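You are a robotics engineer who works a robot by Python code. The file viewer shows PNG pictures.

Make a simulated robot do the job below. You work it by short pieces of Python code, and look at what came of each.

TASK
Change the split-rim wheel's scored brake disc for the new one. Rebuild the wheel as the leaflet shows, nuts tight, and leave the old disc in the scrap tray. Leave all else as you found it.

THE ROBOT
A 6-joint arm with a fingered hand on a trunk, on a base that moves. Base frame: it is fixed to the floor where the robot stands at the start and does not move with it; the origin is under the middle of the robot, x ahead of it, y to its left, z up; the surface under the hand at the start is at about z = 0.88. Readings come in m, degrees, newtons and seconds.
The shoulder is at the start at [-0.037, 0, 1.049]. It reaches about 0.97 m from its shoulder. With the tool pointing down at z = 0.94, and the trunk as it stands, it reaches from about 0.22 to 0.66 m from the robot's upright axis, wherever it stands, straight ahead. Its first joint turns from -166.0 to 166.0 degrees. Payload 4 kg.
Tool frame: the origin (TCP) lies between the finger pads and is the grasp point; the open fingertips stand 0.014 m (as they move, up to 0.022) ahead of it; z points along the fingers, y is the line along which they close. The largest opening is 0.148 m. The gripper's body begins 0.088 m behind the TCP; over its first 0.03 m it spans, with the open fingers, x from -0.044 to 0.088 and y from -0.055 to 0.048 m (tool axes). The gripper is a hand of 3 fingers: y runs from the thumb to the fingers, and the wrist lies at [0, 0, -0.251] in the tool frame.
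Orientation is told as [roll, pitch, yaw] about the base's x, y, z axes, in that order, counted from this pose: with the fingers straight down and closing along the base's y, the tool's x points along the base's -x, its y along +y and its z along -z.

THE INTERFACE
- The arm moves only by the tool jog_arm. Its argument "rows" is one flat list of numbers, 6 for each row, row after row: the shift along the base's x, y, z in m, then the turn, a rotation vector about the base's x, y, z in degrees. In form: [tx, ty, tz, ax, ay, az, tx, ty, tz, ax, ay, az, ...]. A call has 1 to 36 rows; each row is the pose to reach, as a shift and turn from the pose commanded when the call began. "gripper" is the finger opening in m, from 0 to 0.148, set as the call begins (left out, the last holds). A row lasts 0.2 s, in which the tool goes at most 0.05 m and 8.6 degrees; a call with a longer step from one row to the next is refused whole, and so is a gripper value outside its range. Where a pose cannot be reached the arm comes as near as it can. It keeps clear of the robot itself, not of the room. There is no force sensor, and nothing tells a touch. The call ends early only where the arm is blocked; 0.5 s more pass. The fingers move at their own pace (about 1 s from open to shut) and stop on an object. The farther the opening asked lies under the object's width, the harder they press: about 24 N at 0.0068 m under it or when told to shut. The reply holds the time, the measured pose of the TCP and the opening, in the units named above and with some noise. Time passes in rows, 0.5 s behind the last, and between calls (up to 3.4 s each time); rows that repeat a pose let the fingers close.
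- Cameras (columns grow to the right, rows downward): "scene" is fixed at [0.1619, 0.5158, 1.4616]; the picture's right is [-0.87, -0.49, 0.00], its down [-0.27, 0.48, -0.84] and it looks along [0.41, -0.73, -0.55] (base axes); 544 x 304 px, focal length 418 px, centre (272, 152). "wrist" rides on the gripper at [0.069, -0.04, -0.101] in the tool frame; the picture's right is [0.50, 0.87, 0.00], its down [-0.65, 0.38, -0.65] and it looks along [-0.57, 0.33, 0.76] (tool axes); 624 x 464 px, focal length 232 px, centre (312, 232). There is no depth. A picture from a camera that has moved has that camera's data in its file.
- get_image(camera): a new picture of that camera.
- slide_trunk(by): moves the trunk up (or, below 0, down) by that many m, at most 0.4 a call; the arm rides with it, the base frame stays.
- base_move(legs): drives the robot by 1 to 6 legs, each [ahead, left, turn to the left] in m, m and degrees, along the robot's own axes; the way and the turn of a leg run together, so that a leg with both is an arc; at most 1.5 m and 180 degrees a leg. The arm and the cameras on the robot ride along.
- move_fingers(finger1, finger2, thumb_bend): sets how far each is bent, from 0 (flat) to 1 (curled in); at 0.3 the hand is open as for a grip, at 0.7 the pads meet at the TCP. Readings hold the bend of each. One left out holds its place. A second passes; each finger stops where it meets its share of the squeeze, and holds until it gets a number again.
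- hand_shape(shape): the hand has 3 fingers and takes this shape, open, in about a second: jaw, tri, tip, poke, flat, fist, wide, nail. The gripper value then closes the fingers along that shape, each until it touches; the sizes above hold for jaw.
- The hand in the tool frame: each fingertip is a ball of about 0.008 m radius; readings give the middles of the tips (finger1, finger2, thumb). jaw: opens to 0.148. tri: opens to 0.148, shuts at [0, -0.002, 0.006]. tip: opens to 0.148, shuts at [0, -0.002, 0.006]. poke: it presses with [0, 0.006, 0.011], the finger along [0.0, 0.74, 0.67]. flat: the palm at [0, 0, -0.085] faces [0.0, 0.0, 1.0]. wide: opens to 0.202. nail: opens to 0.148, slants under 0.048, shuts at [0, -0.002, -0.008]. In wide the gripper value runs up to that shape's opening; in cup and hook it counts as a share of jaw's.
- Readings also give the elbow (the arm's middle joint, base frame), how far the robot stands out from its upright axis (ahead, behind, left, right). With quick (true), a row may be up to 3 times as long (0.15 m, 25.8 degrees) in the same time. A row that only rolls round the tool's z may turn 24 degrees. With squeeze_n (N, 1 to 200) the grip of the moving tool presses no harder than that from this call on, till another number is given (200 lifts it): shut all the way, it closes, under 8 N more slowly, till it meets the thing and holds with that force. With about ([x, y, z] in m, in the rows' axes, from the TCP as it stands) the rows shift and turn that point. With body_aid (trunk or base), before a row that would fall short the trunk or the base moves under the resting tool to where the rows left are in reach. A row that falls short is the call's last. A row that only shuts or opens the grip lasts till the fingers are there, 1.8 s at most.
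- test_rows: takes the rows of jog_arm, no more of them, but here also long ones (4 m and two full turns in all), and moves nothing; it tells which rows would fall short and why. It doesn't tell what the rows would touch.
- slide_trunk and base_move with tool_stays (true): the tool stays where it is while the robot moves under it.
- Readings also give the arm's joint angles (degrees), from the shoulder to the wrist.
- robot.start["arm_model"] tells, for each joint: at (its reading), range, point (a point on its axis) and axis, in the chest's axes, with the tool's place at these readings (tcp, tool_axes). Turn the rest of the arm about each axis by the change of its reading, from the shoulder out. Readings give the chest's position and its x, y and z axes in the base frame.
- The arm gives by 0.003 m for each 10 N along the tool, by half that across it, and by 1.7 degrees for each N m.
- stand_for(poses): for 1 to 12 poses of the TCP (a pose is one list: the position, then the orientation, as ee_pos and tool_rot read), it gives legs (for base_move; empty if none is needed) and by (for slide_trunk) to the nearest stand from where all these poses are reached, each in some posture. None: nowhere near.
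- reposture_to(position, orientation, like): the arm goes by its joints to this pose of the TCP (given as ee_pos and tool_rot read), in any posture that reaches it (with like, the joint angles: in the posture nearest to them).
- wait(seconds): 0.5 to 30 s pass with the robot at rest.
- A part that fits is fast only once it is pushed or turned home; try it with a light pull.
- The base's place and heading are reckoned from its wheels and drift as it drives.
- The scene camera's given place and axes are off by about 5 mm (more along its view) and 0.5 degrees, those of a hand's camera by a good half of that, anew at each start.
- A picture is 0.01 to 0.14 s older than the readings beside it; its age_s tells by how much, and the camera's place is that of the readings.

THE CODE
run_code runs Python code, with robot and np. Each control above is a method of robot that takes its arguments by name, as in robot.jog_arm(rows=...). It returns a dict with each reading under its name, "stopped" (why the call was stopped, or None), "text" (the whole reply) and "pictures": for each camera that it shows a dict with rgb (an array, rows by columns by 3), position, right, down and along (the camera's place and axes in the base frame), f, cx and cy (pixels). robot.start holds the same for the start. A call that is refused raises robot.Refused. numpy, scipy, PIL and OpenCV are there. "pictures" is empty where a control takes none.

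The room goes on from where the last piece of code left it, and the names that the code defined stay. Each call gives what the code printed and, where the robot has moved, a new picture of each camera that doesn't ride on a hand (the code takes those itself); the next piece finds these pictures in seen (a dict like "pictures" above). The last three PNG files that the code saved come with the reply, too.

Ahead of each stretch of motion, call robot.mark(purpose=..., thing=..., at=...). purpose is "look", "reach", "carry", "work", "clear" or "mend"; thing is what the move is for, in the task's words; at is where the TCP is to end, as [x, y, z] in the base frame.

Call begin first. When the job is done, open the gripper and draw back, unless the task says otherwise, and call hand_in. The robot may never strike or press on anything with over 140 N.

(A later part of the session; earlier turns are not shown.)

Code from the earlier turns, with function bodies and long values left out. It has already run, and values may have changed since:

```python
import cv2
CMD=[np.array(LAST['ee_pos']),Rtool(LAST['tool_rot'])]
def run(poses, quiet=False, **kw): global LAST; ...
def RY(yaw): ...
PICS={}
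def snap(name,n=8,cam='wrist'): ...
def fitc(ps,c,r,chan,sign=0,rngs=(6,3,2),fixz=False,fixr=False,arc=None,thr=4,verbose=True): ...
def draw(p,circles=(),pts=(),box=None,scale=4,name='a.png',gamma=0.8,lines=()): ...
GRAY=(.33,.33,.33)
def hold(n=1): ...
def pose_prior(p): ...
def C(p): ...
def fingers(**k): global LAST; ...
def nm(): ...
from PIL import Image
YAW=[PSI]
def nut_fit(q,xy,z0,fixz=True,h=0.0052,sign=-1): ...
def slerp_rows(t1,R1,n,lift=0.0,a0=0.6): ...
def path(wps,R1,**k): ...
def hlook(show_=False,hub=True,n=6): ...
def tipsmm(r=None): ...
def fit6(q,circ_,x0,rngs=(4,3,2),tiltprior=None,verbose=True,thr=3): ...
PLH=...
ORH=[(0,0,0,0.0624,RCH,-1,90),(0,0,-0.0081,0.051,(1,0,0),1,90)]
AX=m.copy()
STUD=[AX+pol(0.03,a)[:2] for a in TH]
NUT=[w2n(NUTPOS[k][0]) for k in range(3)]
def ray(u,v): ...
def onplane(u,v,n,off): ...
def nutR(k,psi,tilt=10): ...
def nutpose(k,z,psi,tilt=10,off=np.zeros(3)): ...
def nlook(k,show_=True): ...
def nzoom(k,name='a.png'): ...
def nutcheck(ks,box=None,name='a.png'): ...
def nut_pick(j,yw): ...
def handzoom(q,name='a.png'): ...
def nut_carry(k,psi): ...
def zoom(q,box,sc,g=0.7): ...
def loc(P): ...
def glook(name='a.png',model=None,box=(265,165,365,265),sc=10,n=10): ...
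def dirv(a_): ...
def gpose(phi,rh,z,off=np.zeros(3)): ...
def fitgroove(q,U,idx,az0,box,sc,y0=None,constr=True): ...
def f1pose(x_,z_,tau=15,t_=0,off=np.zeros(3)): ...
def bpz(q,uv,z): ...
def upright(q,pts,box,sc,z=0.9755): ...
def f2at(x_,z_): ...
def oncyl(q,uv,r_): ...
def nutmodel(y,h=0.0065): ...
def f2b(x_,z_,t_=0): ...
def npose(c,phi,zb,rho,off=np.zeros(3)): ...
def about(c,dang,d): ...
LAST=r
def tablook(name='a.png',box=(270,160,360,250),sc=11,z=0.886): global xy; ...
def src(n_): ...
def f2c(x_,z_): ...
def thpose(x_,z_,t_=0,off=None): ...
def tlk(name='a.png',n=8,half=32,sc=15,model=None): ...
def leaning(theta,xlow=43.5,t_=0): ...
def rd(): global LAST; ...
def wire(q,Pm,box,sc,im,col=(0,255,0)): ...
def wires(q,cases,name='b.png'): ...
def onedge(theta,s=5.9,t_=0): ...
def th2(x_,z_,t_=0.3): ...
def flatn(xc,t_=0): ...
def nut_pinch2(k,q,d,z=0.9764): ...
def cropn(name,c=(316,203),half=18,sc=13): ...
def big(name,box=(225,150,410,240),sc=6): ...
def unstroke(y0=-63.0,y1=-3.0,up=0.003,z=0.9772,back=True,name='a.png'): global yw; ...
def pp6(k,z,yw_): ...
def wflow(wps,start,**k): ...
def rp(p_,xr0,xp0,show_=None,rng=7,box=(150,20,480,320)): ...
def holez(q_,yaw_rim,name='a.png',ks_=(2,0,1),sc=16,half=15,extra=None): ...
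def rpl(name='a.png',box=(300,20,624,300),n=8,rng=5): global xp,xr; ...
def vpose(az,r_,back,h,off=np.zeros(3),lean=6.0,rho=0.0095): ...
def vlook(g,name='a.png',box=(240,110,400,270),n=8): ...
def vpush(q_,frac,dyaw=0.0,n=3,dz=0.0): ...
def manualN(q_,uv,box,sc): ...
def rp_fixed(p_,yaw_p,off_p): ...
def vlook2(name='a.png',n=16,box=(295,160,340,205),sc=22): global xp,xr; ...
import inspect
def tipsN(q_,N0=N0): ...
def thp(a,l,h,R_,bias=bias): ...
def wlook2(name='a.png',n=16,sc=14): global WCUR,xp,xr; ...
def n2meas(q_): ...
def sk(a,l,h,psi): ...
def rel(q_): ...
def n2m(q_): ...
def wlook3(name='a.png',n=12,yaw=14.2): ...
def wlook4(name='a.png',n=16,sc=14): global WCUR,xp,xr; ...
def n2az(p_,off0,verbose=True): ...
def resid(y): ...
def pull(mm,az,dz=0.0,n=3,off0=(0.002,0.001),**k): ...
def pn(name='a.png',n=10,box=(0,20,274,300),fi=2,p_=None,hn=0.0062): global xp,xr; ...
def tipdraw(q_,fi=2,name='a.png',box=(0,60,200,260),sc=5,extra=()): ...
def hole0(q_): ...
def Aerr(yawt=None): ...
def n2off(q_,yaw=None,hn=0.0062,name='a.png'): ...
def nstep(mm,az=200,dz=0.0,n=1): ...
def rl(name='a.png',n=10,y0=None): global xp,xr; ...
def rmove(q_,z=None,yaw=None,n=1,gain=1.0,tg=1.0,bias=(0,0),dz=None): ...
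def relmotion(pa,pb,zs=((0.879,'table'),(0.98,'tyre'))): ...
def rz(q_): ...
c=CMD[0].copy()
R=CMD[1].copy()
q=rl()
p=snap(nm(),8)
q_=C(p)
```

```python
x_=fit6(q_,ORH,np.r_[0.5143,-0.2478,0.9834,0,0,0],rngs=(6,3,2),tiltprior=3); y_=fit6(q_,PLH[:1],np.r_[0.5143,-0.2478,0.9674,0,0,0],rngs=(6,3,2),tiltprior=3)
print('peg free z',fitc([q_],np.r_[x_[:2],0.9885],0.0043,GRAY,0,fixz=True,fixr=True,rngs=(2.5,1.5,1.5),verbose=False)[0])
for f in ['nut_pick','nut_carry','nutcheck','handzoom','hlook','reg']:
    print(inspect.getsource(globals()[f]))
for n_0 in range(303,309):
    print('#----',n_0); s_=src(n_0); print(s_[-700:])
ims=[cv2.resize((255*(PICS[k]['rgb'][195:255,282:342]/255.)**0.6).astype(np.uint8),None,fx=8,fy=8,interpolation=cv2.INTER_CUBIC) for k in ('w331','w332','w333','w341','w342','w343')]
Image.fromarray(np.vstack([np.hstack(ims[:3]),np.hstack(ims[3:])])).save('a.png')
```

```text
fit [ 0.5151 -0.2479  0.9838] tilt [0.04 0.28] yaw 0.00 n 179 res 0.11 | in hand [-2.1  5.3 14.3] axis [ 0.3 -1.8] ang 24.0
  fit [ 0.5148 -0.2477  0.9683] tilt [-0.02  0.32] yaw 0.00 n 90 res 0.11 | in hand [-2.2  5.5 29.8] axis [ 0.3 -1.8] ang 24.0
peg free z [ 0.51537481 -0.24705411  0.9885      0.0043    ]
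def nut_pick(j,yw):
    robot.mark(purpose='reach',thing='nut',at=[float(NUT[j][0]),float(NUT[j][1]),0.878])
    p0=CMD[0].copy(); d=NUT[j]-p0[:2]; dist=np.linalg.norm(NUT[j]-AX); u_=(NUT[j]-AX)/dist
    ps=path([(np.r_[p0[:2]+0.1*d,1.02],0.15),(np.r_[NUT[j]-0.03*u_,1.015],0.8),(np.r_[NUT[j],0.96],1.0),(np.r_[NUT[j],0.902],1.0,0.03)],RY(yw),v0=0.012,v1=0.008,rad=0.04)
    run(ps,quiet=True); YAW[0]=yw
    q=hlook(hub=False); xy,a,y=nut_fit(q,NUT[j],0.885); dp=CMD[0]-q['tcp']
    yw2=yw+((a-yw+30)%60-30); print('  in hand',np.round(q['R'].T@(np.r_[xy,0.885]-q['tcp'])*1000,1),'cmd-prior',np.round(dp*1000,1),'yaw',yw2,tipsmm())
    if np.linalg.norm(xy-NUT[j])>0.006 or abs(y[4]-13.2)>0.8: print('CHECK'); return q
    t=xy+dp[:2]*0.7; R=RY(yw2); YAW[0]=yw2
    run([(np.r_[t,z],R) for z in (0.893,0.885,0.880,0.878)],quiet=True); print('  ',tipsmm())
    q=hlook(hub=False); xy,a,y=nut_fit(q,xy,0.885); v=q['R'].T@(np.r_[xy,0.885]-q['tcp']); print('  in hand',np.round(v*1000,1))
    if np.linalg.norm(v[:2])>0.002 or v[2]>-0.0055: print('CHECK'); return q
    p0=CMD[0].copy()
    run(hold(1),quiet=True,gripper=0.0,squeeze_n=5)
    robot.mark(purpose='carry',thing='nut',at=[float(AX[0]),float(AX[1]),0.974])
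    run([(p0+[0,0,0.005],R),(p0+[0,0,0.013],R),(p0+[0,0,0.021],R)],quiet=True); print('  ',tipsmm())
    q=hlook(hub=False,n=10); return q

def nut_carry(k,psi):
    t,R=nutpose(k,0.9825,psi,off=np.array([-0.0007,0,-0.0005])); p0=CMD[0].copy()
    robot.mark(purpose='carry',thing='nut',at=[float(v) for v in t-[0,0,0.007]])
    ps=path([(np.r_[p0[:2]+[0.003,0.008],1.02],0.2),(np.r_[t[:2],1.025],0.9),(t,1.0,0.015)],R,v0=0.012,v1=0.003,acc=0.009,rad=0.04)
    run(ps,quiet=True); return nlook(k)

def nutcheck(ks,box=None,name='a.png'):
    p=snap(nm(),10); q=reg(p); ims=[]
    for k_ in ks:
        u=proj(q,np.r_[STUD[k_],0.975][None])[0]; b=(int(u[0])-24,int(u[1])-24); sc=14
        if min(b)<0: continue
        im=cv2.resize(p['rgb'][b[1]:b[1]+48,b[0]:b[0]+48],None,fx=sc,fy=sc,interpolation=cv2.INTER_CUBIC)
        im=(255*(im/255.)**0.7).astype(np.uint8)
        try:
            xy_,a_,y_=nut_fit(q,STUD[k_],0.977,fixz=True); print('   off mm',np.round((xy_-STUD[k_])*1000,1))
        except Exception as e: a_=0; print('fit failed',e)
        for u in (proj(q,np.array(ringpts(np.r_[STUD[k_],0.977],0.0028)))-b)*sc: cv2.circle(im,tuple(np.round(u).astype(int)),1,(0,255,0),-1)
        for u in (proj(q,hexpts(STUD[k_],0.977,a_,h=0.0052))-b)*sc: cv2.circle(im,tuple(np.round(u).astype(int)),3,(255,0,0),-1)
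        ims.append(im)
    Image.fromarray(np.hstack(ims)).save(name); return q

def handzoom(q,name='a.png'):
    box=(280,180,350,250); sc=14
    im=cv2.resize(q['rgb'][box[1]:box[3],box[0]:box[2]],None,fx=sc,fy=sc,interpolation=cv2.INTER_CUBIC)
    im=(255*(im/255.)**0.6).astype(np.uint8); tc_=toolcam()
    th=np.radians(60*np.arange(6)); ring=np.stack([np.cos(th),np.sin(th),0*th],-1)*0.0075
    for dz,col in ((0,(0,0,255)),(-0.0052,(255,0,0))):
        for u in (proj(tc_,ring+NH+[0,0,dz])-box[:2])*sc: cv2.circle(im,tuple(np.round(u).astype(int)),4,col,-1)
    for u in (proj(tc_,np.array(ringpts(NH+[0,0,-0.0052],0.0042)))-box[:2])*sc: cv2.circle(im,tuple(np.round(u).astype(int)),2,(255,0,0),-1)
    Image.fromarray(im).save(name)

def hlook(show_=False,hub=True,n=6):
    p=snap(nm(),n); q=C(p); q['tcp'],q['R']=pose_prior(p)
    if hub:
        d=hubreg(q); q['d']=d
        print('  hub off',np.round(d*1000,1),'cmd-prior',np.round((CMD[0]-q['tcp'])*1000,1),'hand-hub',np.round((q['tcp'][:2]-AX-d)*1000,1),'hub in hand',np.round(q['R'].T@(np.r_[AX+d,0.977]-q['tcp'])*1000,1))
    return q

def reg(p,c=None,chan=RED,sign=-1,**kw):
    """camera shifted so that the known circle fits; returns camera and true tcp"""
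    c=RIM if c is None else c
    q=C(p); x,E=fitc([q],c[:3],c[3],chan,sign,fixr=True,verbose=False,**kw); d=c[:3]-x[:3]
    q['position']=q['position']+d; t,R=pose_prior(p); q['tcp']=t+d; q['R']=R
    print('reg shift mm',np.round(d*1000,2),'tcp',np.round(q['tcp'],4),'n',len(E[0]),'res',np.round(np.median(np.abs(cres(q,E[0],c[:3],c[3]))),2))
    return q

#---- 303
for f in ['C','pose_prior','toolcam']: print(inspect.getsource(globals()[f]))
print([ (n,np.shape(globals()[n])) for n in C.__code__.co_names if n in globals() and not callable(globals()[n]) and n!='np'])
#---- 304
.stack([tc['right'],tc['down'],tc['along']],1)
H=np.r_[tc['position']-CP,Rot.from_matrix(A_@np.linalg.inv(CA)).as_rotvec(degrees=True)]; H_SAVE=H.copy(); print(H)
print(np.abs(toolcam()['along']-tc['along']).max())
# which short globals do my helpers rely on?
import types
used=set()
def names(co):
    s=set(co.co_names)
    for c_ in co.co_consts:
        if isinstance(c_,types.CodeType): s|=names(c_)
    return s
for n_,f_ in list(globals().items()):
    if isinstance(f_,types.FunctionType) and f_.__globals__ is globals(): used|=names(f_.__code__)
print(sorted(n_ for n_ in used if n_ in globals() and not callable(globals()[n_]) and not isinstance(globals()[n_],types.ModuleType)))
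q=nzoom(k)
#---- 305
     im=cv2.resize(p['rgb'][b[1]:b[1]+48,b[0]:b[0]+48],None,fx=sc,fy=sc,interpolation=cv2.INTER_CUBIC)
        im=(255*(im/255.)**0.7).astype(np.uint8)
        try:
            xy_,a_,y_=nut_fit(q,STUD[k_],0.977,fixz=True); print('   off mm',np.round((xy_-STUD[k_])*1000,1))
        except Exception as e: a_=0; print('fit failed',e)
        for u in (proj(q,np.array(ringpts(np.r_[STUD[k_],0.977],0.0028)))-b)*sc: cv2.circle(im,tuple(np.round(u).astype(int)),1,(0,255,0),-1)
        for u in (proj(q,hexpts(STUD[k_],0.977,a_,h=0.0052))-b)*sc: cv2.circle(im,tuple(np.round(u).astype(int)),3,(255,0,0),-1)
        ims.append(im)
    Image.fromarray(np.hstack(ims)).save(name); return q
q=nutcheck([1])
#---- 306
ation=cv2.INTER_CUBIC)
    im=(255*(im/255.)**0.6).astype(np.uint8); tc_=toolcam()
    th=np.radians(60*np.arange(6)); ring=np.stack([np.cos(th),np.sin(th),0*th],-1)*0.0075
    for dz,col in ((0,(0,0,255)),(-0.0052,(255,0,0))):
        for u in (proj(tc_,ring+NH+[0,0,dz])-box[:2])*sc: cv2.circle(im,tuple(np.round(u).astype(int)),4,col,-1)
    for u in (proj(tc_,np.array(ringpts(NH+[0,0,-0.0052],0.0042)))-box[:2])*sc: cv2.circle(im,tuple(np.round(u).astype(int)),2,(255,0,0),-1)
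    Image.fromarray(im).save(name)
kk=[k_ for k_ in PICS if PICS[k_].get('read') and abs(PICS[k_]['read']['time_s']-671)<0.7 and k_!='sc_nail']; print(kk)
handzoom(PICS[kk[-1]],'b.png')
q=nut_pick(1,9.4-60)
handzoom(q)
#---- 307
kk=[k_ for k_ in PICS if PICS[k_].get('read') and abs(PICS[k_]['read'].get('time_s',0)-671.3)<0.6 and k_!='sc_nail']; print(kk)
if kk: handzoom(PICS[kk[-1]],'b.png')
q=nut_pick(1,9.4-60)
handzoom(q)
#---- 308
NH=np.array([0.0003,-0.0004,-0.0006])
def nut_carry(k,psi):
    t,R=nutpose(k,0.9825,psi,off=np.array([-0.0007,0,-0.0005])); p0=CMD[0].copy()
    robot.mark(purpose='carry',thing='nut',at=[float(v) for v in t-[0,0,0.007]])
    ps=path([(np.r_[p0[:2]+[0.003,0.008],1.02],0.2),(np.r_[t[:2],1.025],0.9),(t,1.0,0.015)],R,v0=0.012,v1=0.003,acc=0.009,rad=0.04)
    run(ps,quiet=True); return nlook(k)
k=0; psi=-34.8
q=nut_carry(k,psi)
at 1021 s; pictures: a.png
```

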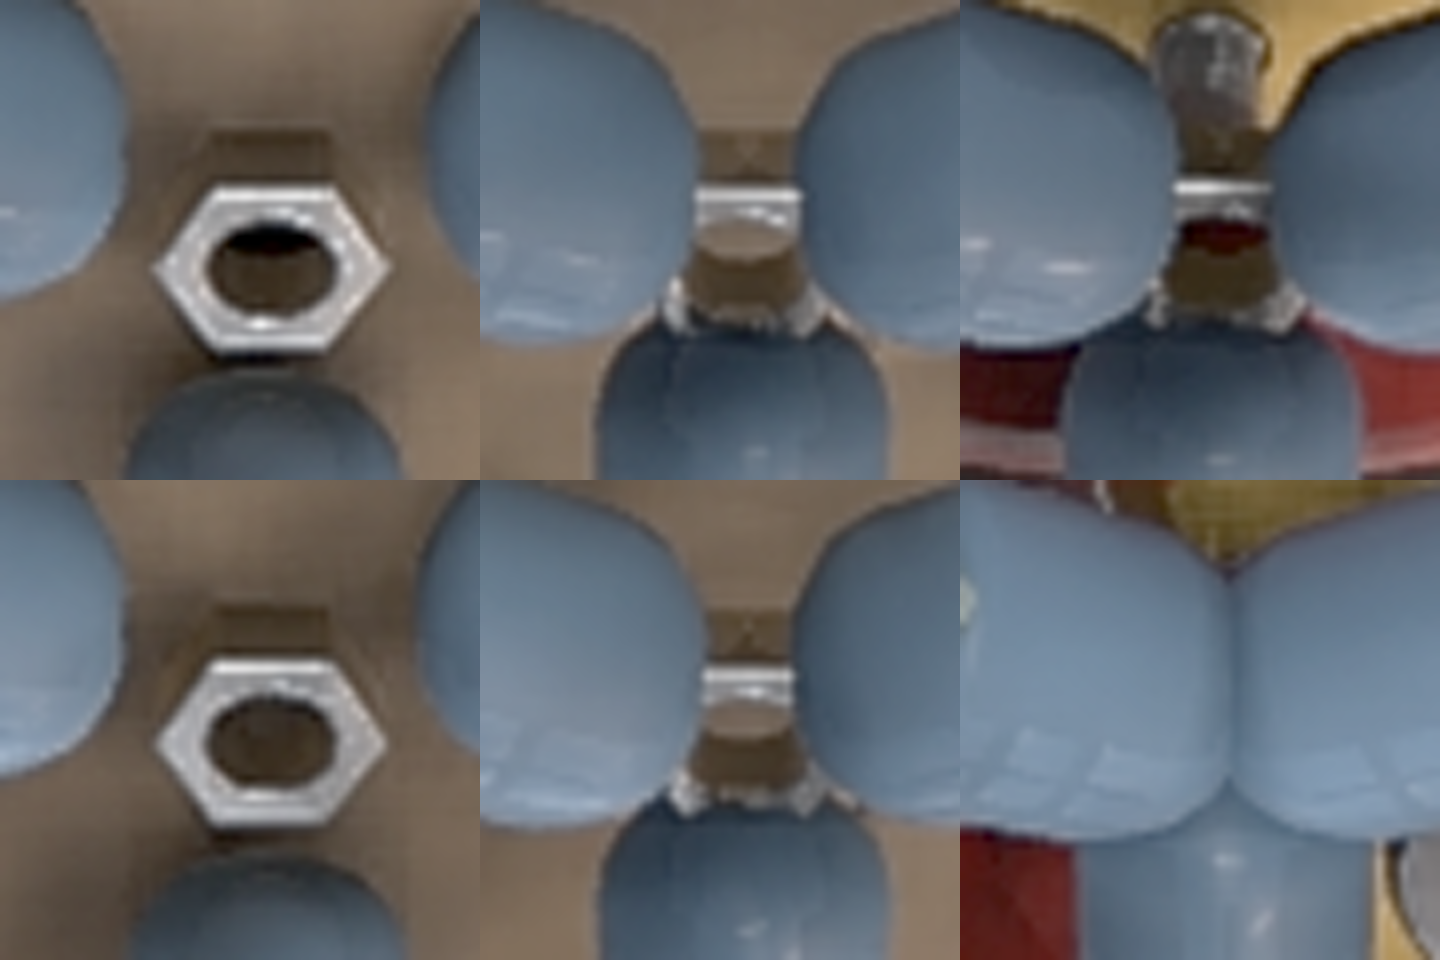

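```python
robot.mark(purpose='clear',thing='outer rim half',at=[float(v) for v in CMD[0]+[0,-0.01,0.035]])
c=CMD[0].copy(); R=CMD[1].copy()
r=run([(c+[0,0,0.005],R),(c+[0,0,0.016],R),(c+[-0.003,-0.007,0.03],R),(c+[-0.008,-0.018,0.036],R)],quiet=True,squeeze_n=200)
r=robot.hand_shape(shape='nail'); LAST=r; print(r['stopped'],r['shape'],r['bend'],tipsmm())
j=2; yw=2.5-180
robot.mark(purpose='reach',thing='third nut',at=[float(NUT[j][0]),float(NUT[j][1]),0.876])
p0=CMD[0].copy(); u_=(NUT[j]-AX)/np.linalg.norm(NUT[j]-AX)
ps=path([(np.r_[NUT[j]-0.03*u_,1.025],0.8),(np.r_[NUT[j],0.97],1.0),(np.r_[NUT[j],0.902],1.0,0.025)],RY(yw),v0=0.012,v1=0.008,rad=0.04)
print(len(ps)); r=run(ps,quiet=True,gripper=0.024,squeeze_n=5); YAW[0]=yw
q=hlook(hub=False); xy,a,y=nut_fit(q,NUT[j],0.885); dp=CMD[0]-q['tcp']
yw2=yw+((a-yw+30)%60-30); print('  in hand',np.round(q['R'].T@(np.r_[xy,0.885]-q['tcp'])*1000,1),'cmd-prior',np.round(dp*1000,1),'yaw',yw2,tipsmm())
draw(q,scale=4,box=(190,110,440,320),name='a.png',pts=[q['tcp']+q['R']@np.array(t) for t in LAST['fingertips']]+[np.r_[xy,0.885]]);
```

```text
err mm [ 1.2 -0.6  2.3] deg [ 0.2 -0.1  0.1] w 0.0996
None nail [0.3, 0.3, 0.31] [[71.2, 40.3, 6.6], [-71.4, 40.8, 5.4], [0.0, -81.8, 6.3]]
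11
   err mm [-0.8  2.4 -1.1] deg [0.3 0.  0.3] w 0.0263
  nut xy [ 0.4031 -0.4898] z 0.8850 corner 2.6 af 13.3 48 0.11
  in hand [ 0.9  1.6 16. ] cmd-prior [ 0.8 -1.8  1. ] yaw -177.43942076171518 [[17.2, 9.2, -9.2], [-16.2, 9.3, -9.2], [-0.1, -22.2, -9.6]]
at 1026 s; pictures: scene, a.png
```

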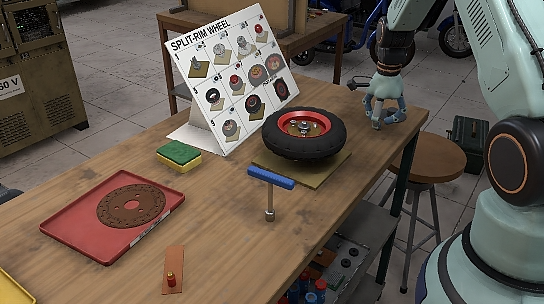

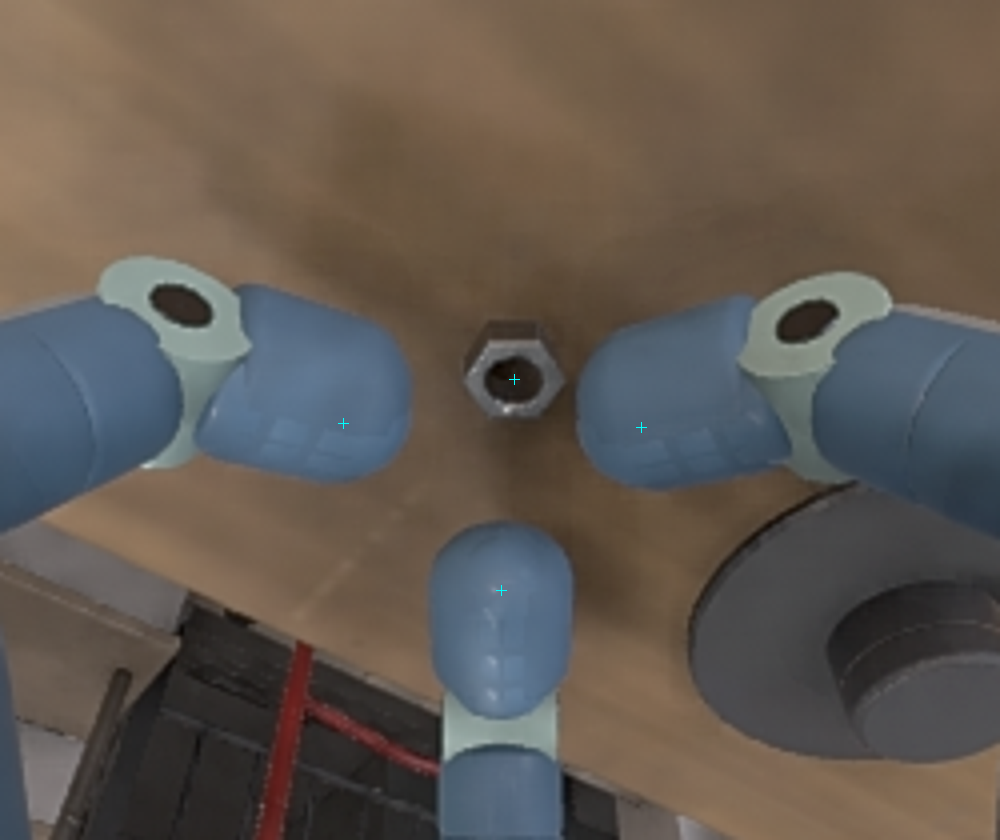

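```python
c=CMD[0].copy(); R=RY(yw2); YAW[0]=yw2; d=q['R']@np.array([0.0009,0.0016,0]); t=c[:2]+d[:2]*0.9
r=run([(np.r_[t,z_],R) for z_ in (0.893,0.885,0.8805,0.878,0.876)],quiet=True); print('  ',tipsmm(),LAST['ee_pos'])
q=hlook(hub=False,n=10); xy,a,y=nut_fit(q,xy,0.885); v=q['R'].T@(np.r_[xy,0.885]-q['tcp']); print('  in hand',np.round(v*1000,1),np.round((CMD[0]-q['tcp'])*1000,1))
ims=[cv2.resize((255*(p_['rgb'][185:265,262:362]/255.)**0.6).astype(np.uint8),None,fx=7,fy=7,interpolation=cv2.INTER_CUBIC) for p_ in (PICS['w331'],q)]
Image.fromarray(np.hstack(ims)).save('a.png')
```

```text
err mm [ 0.8 -0.9  4.1] deg [ 0.1 -0.1  0.1] w 0.0242
   [[17.2, 9.0, -8.1], [-16.9, 10.0, -9.5], [0.2, -19.9, -8.3]] [0.4046, -0.4924, 0.8801]
  nut xy [ 0.4026 -0.4905] z 0.8850 corner 2.1 af 13.4 53 0.17
  in hand [-1.3 -2.3 -5.8] [-0.2  1.2 -3.2]
at 1027 s; pictures: scene, a.png
```

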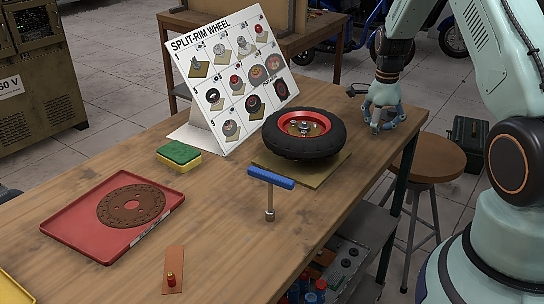

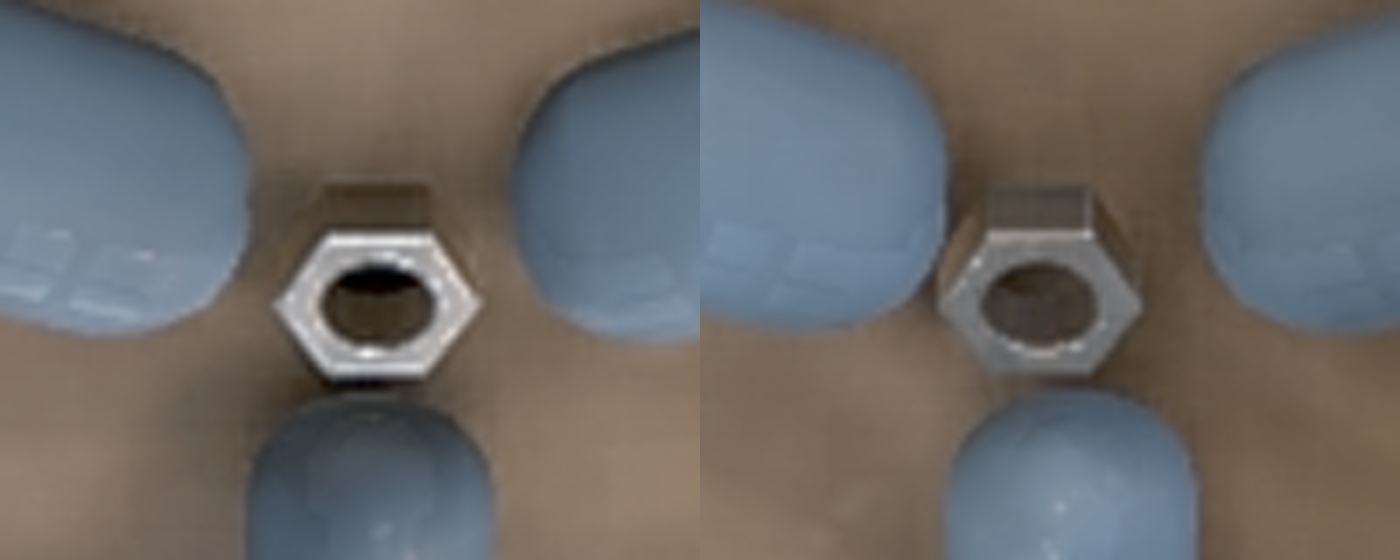

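```python
c=CMD[0].copy(); d=q['R']@np.array([-0.0013,-0.0023,0]); d[2]=0; c1=c+d*1.0
r=run([(c1,R)],quiet=True)
q=hlook(hub=False,n=6); xy,a,y=nut_fit(q,xy,0.885); v=q['R'].T@(np.r_[xy,0.885]-q['tcp']); print('  in hand',np.round(v*1000,1),np.round((CMD[0]-q['tcp'])*1000,1))
if np.linalg.norm(v[:2])<0.0018:
    r=run(hold(1),quiet=True,gripper=0.0,squeeze_n=5); print(tipsmm(),LAST['time_s'])
    robot.mark(purpose='carry',thing='third nut',at=[float(STUD[0][0]),float(STUD[0][1]),0.975])
    r=run([(c1+[0,0,0.004],R),(c1+[0,0,0.009],R),(c1+[0,0,0.014],R)],quiet=True); print('  ',tipsmm())
    q=hlook(hub=False,n=12)
ims=[cv2.resize((255*(p_['rgb'][195:255,282:342]/255.)**0.6).astype(np.uint8),None,fx=8,fy=8,interpolation=cv2.INTER_CUBIC) for p_ in (PICS['w332'],PICS['w342'],q)]
Image.fromarray(np.hstack(ims)).save('a.png')
```

```text
err mm [ 1.2 -2.2  3.1] deg [ 0.1 -0.1  0.1] w 0.0245
  nut xy [ 0.4026 -0.4909] z 0.8850 corner 3.6 af 13.3 53 0.14
  in hand [-0.7 -1.1 -5.9] [-1.   2.7 -3.1]
   err mm [ 0.7 -0.4  3.4] deg [ 0.2 -0.1  0.1] w 0.0128
[[12.4, 6.9, -9.2], [-10.9, 7.6, -8.7], [-0.4, -12.9, -9.1]] 1028.9
   err mm [-0.1  0.1  0.5] deg [0.2 0.  0.1] w 0.0101
   [[11.0, 6.1, -8.8], [-9.5, 6.2, -9.0], [-0.3, -11.7, -9.2]]
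at 1030 s; pictures: scene, a.png
```

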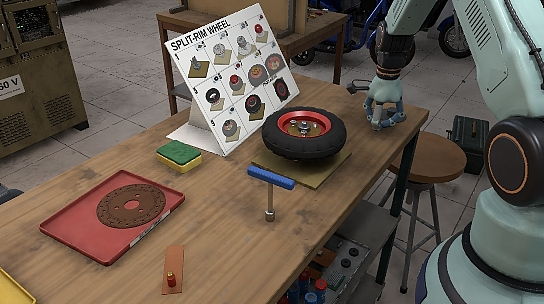

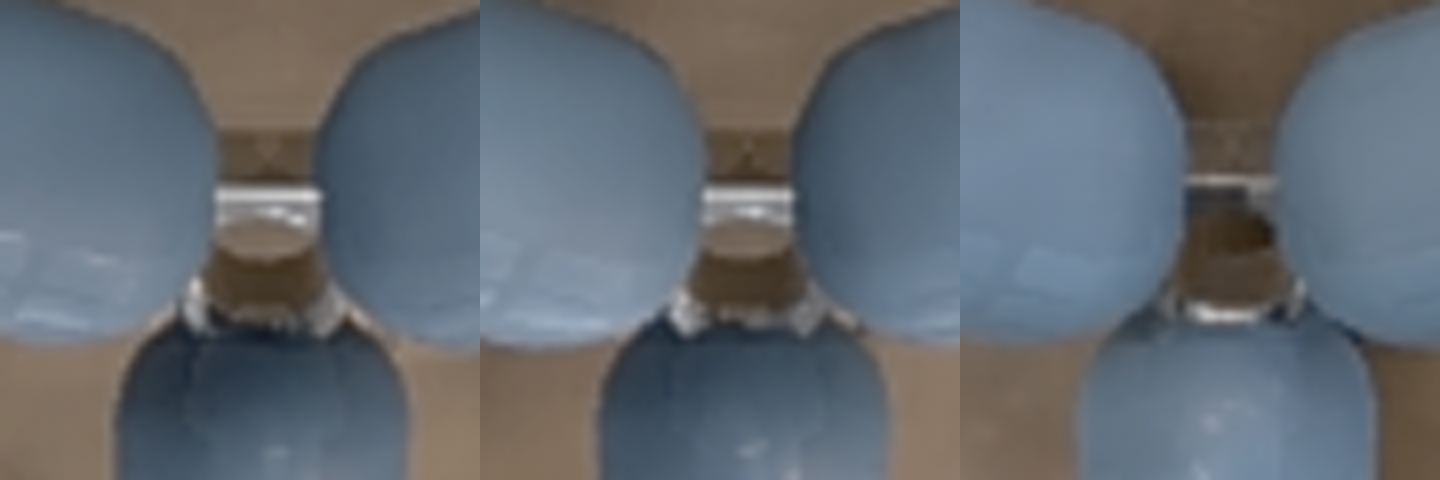

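```python
k=0; psi=-154.8; Rt_=nutR(k,psi); c=CMD[0].copy(); qa=q
ps=slerp_rows(c+[0,0,0.006],Rt_,5)
r=run(ps,quiet=True); YAW[0]=psi; print(tipsmm(),LAST['time_s']); qb=hlook(hub=False,n=12)
r=robot.wait(seconds=2); LAST=r; print(tipsmm(),r['gripper_width'],r['time_s']); qc=hlook(hub=False,n=12)
def nutstrip(ps_,name='a.png'):
    ims=[cv2.resize((255*(p_['rgb'][195:255,282:342]/255.)**0.6).astype(np.uint8),None,fx=8,fy=8,interpolation=cv2.INTER_CUBIC) for p_ in ps_]
    im=np.hstack(ims).copy()
    for y_ in (180,320): im[y_,::6]=(0,255,0)
    Image.fromarray(im).save(name)
nutstrip([qa,qb,qc])
```

```text
err mm [ 0.6 -1.9 -0.3] deg [-0.3 -0.1 -0.1] w 0.0002
[[6.9, 4.3, -7.6], [-6.6, 3.8, -8.1], [-0.4, -7.3, -7.2]] 1031.4
[[6.5, 3.7, -7.4], [-6.6, 3.8, -8.1], [0.3, -8.1, -7.6]] 0.0002 1033.4
at 1033 s; pictures: scene, a.png
```

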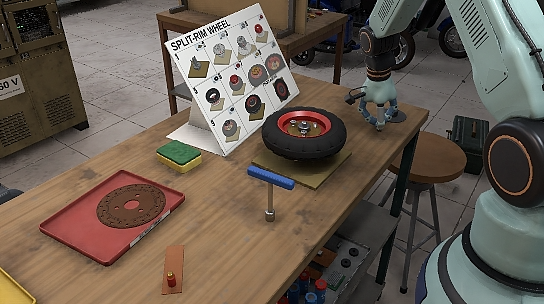

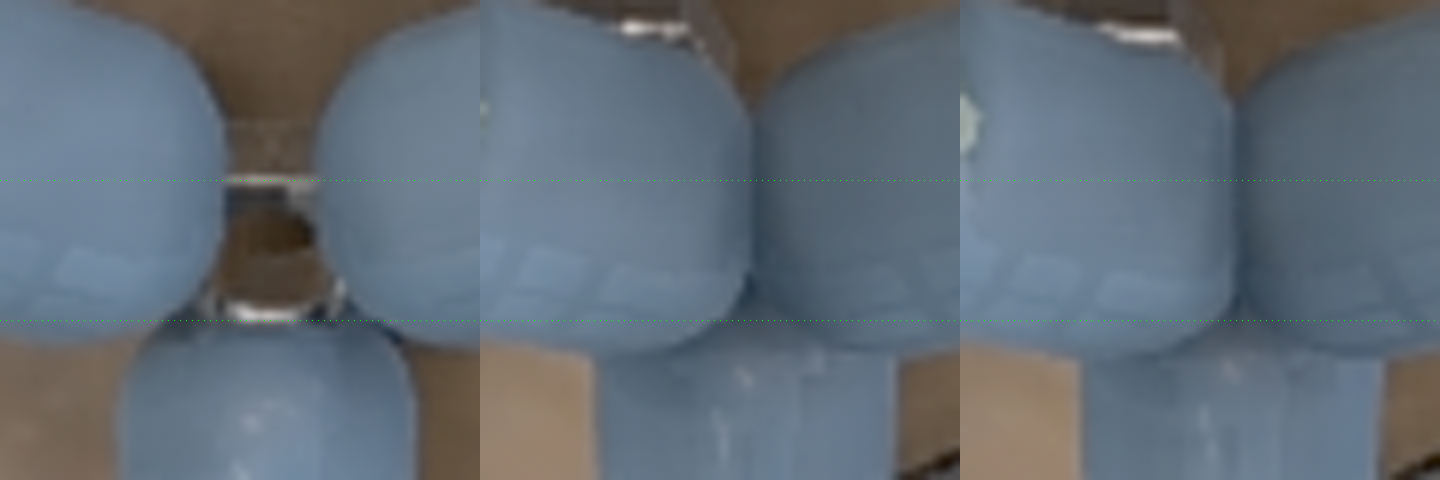

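```python
robot.mark(purpose='mend',thing='third nut',at=[float(CMD[0][0]),float(CMD[0][1]),0.876])
c=CMD[0].copy()
ps=slerp_rows(np.r_[c[:2],0.903],RY(-172),3)
r=run(ps,quiet=True,gripper=0.024); YAW[0]=-172; print(tipsmm())
q=hlook(hub=False,n=8)
draw(q,scale=4,box=(190,110,440,320),name='a.png',pts=[q['tcp']+q['R']@np.array(t) for t in LAST['fingertips']]+[np.r_[xy,0.885]]);
```

```text
Traceback (most recent call last):
  File "code547", line 4, in <module>
    r=run(ps,quiet=True,gripper=0.024); YAW[0]=-172; print(tipsmm())
  File "code8", line 20, in run
    r=robot.jog_arm(rows=[float(x) for x in rows],**kw)
Refused: row 2 steps farther than a row can; nothing moved
at 1033 s; pictures: scene
```

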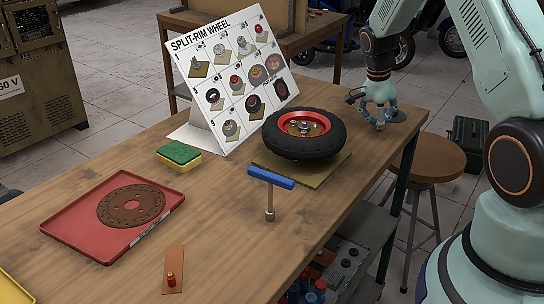

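```python
c=CMD[0].copy()
ps=slerp_rows(np.r_[c[:2],0.903],RY(-168),4)
r=run(ps,quiet=True,gripper=0.024); YAW[0]=-168; print(tipsmm())
q=hlook(hub=False,n=8)
draw(q,scale=4,box=(190,110,440,320),name='a.png',pts=[q['tcp']+q['R']@np.array(t) for t in LAST['fingertips']]+[np.r_[xy,0.885]]);
```

```text
err mm [-0.1 -2.1  0.5] deg [-0.2 -0.   0.1] w 0.0216
[[17.4, 10.0, -8.2], [-16.8, 10.0, -8.3], [0.1, -20.5, -8.1]]
at 1034 s; pictures: scene, a.png
```

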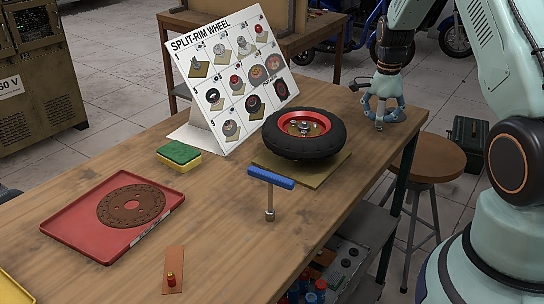

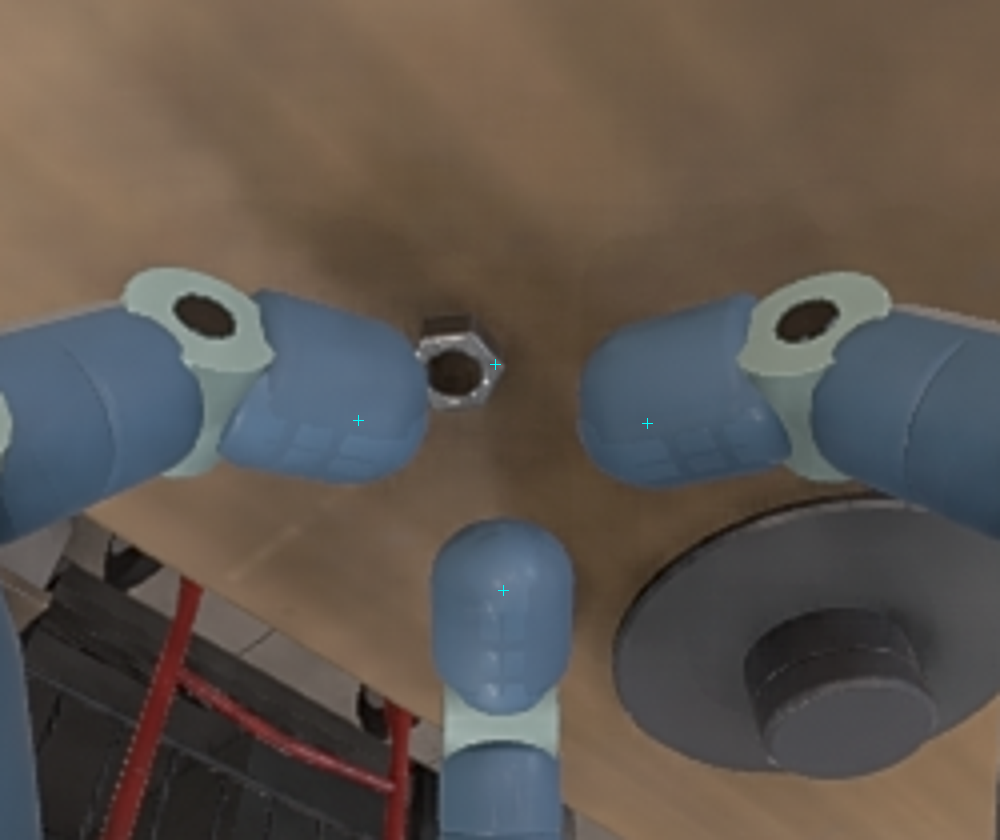

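```python
xy0=bpz(q,np.array([190+454/4,110+372/4]),0.885)[:2]; xy,a,y=nut_fit(q,xy0,0.885); dp=CMD[0]-q['tcp']
yw2=YAW[0]+((a-YAW[0]+30)%60-30); print('yaw',yw2,np.round(dp*1000,1))
t=xy+dp[:2]*0.6; R=RY(yw2); YAW[0]=yw2
r=run([(np.r_[t,z_],R) for z_ in (0.896,0.888,0.882,0.8793,0.8782)],quiet=True); print('  ',tipsmm(),LAST['ee_pos'])
q=hlook(hub=False,n=10); xy,a,y=nut_fit(q,xy,0.885); v=q['R'].T@(np.r_[xy,0.885]-q['tcp']); print('  in hand',np.round(v*1000,1),np.round((CMD[0]-q['tcp'])*1000,1))
nutstrip([PICS['w331'],q])
```

```text
nut xy [ 0.3976 -0.4872] z 0.8850 corner 18.4 af 12.8 36 0.12
yaw -161.6032646270407 [-0.1  2.9 -0.6]
   err mm [-0.4 -0.4  2. ] deg [-0.1 -0.   0. ] w 0.0235
   [[17.4, 10.0, -8.2], [-16.8, 10.0, -8.3], [0.1, -20.5, -8.1]] [0.3971, -0.4858, 0.8802]
  nut xy [ 0.3969 -0.4874] z 0.8850 corner 19.4 af 13.5 53 0.11
  in hand [-0.1  0.3 -5.2] [ 0.7  1.6 -1.6]
at 1036 s; pictures: scene, a.png
```

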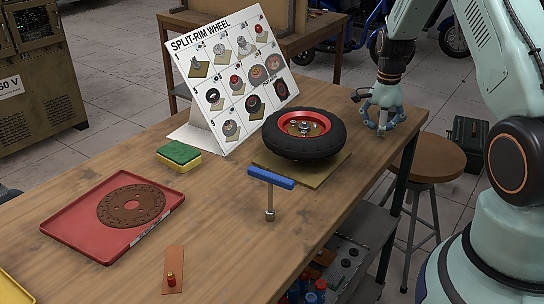

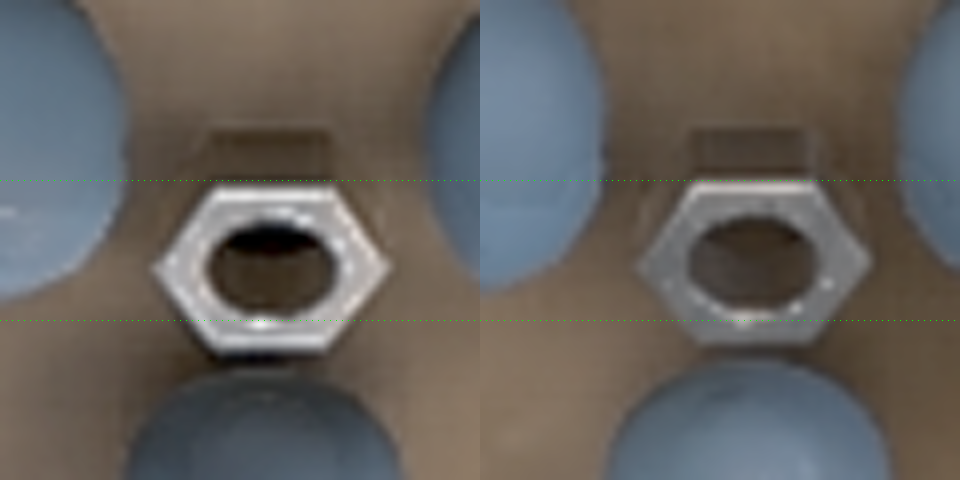

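```python
c1=CMD[0].copy(); qa=q
r=run(hold(1),quiet=True,gripper=0.0,squeeze_n=2); print(tipsmm(),LAST['time_s']); qb=hlook(hub=False,n=12)
nutstrip([qa,qb,PICS['w332']])
```

```text
err mm [-0.8 -0.7  1.6] deg [-0.1 -0.   0. ] w 0.0129
[[11.9, 6.9, -8.8], [-12.4, 6.7, -9.4], [0.0, -13.0, -8.9]] 1036.5
at 1037 s; pictures: scene, a.png
```

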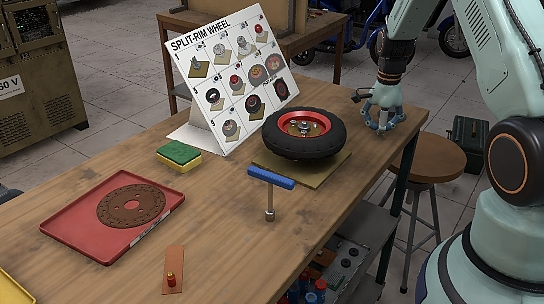

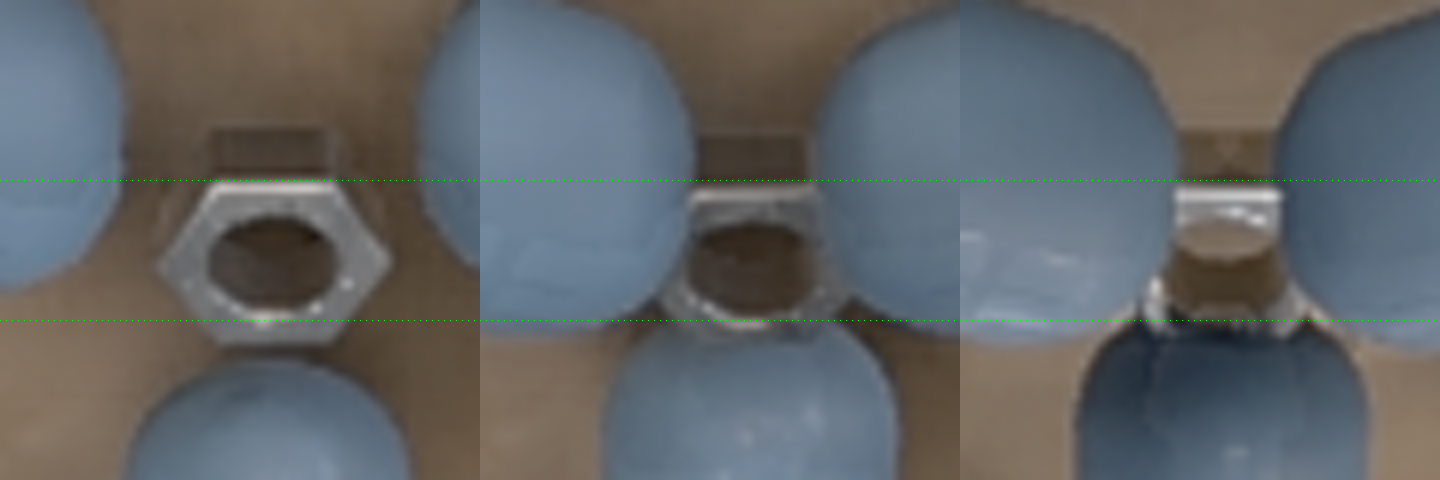

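```python
robot.mark(purpose='carry',thing='third nut',at=[float(STUD[0][0]),float(STUD[0][1]),0.975])
r=run([(c1+[0,0,0.008],R),(c1+[0,0,0.014],R)],quiet=True); print(tipsmm(),LAST['time_s']); qc=hlook(hub=False,n=12)
if LAST['gripper_width']>0.009:
    r=run(slerp_rows(c1+[0,0,0.018],nutR(0,psi),4),quiet=True); YAW[0]=psi; print(tipsmm(),LAST['time_s']); qd=hlook(hub=False,n=12)
    nutstrip([qb,qc,qd])
else: nutstrip([qb,qc])
```

```text
err mm [ 0.9 -1.9  0.9] deg [-0.1 -0.  -0.1] w 0.0116
[[10.4, 5.8, -9.4], [-11.1, 5.9, -9.0], [0.3, -13.8, -8.4]] 1037.3
   err mm [-0.8 -2.4 -0.3] deg [-0.2  0.1  0.1] w 0.0116
[[10.4, 5.8, -9.4], [-11.1, 5.9, -9.0], [0.3, -13.8, -8.4]] 1038.6
at 1039 s; pictures: scene, a.png
```

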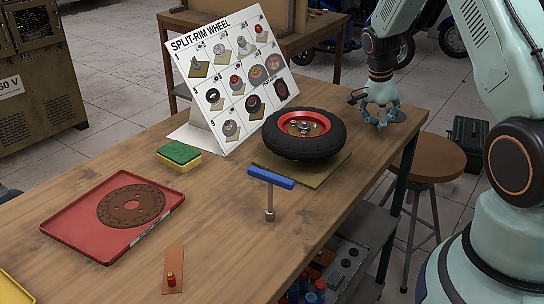

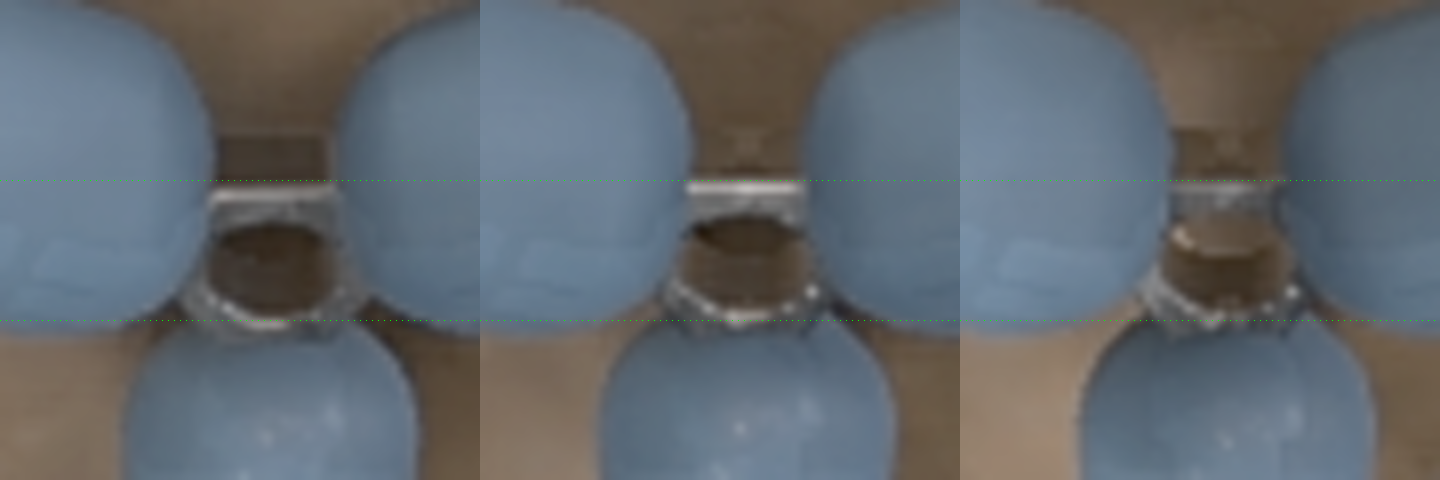

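```python
def nutpos(p_):
    g=p_['rgb'].astype(float).mean(2); col=g[205:240,312:319].mean(1); gr=np.gradient(col); i=np.argmax(gr[8:18])+8; w=gr[i-1:i+2].clip(0); top=205+(w@np.arange(i-1,i+2))/w.sum()
    b=p_['rgb'].astype(float); b=(b[213:219,295:335,2]-b[213:219,295:335,0]).mean(0); gap=(b<0.5*(b.max()+b.min())).sum(); return round(top,2),gap
p0=CMD[0].copy(); u_=(p0[:2]-AX)/np.linalg.norm(p0[:2]-AX); Rn=CMD[1].copy()
w1=np.r_[AX+0.165*u_,1.015]
ps=path([(np.r_[p0[:2]-0.01*u_,0.96],1.0),(w1,1.0)],Rn,vmax=0.04,v0=0.008,v1=0.012,acc=0.010,rad=0.05)
print(len(ps)); r=run(ps,quiet=True); print(tipsmm(),LAST['time_s']); qe=hlook(hub=False,n=12)
print([nutpos(p_) for p_ in (qb,qc,qd,qe,PICS['w332'],PICS['w333'])])
nutstrip([qc,qd,qe])
```

```text
7
   err mm [-2.   0.8  0.1] deg [-0.3  0.   0. ] w 0.0117
[[10.4, 5.8, -9.4], [-11.1, 5.9, -9.0], [-0.4, -12.7, -8.8]] 1040.4
[(np.float64(217.66), np.int64(17)), (np.float64(216.93), np.int64(15)), (np.float64(217.03), np.int64(15)), (np.float64(221.35), np.int64(14)), (np.float64(217.85), np.int64(13)), (np.float64(216.87), np.int64(13))]
at 1040 s; pictures: scene, a.png
```

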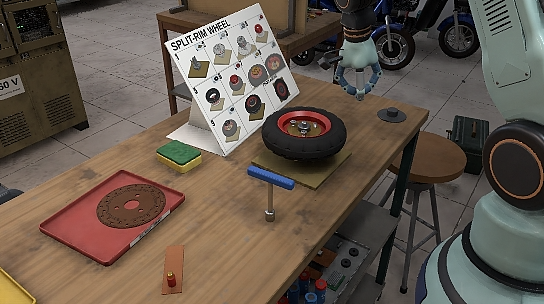

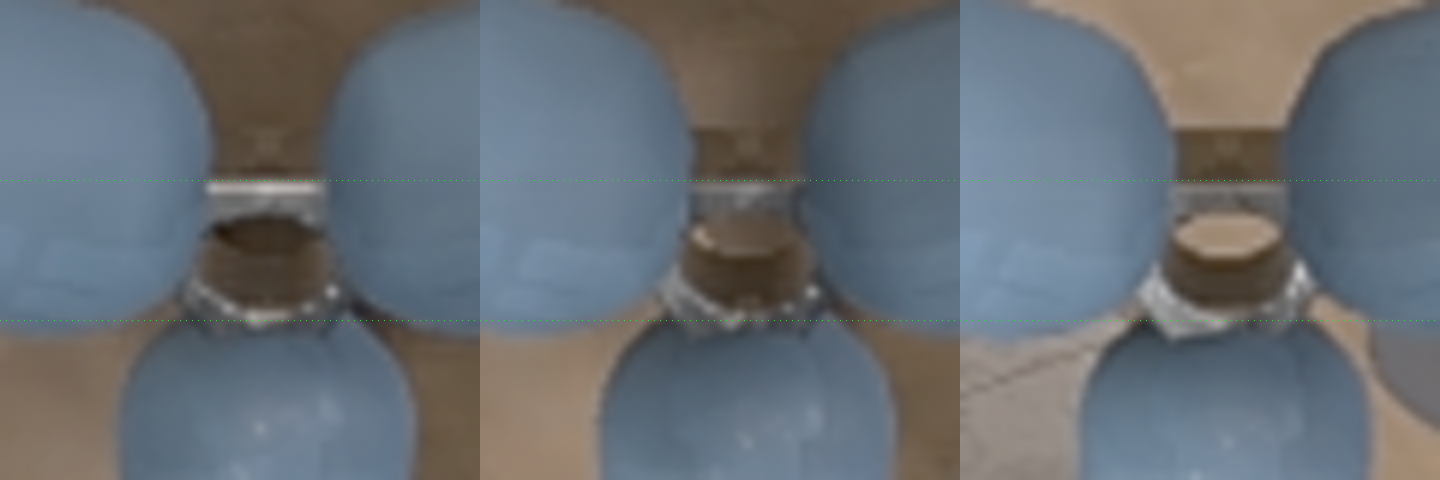

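```python
NH=np.array([0.0001,-0.0003,-0.0012]); k=0; off=np.array([0.0,0.0010,0.0])
t,R=nutpose(k,0.9825,psi,off=off)
ps=path([(np.r_[t[:2],1.018],1.0),(t,1.0,0.012)],R,vmax=0.03,v0=0.008,v1=0.003,acc=0.008,rad=0.025)
print(len(ps),np.round([p_[0] for p_ in ps],3).tolist()); r=run(ps,quiet=True)
q=nlook(k)
```

```text
10 [[0.446, -0.386, 1.015], [0.453, -0.37, 1.016], [0.464, -0.347, 1.016], [0.475, -0.322, 1.017], [0.486, -0.298, 1.017], [0.493, -0.282, 1.017], [0.497, -0.273, 1.01], [0.497, -0.272, 0.999], [0.497, -0.272, 0.988], [0.497, -0.272, 0.981]]
   err mm [-0.6 -0.8 -1.4] deg [-0.1  0.  -0. ] w 0.0112
reg shift mm [-0.34 -0.16 -0.06] tcp [ 0.4965 -0.2744  0.9813] n 55 res 0.13
  nut-stud mm [-1.04 -1.46] bottom z 0.9825 cmd-true [1.  2.5 0. ] rot dev [-0.2  0.   0. ] [[11.6, 5.5, -8.3], [-11.1, 5.9, -9.0], [0.7, -12.9, -7.9]]
at 1043 s; pictures: scene, a.png
```

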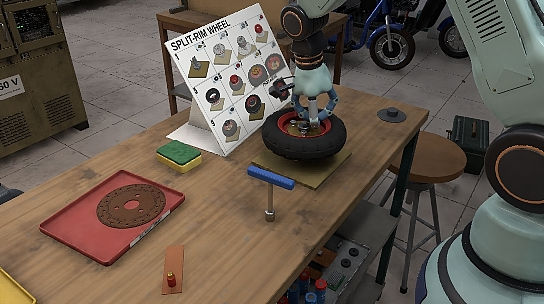

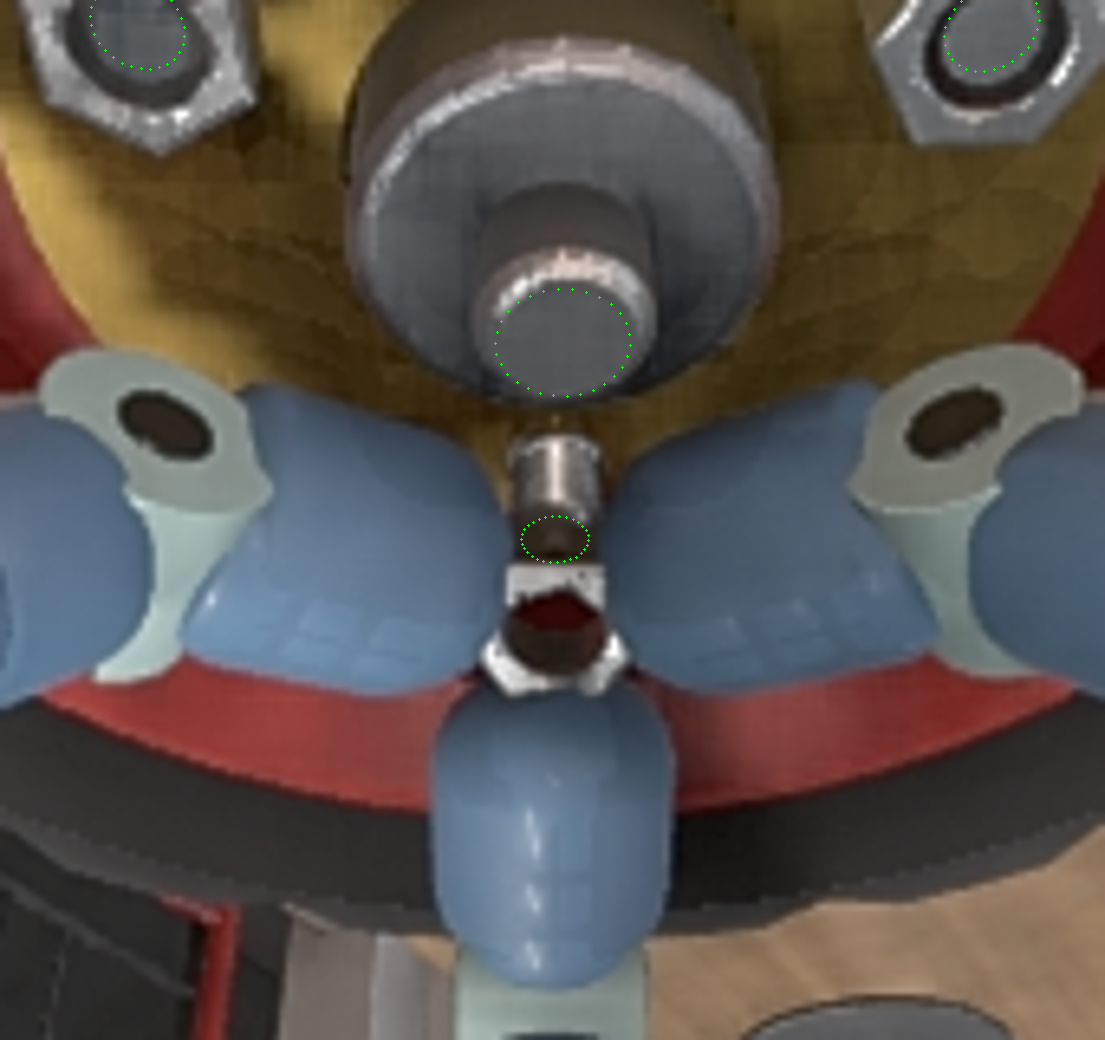

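```python
off=off-np.r_[q['e']*0.95,0]
r=run([nutpose(k,0.981,psi,off=off),nutpose(k,0.979,psi,off=off)],quiet=True)
q=nzoom(k)
```

```text
err mm [-0.5 -0.9  0.1] deg [-0.1  0.  -0. ] w 0.0112
reg shift mm [-0.01 -0.6  -0.33] tcp [ 0.4976 -0.273   0.9773] n 57 res 0.13
  nut-stud mm [ 0.05 -0.06] bottom z 0.9784 cmd-true [0.9 2.4 0.6] [[11.6, 5.5, -8.3], [-11.1, 5.9, -9.0], [0.7, -12.9, -7.9]]
at 1044 s; pictures: scene, a.png
```

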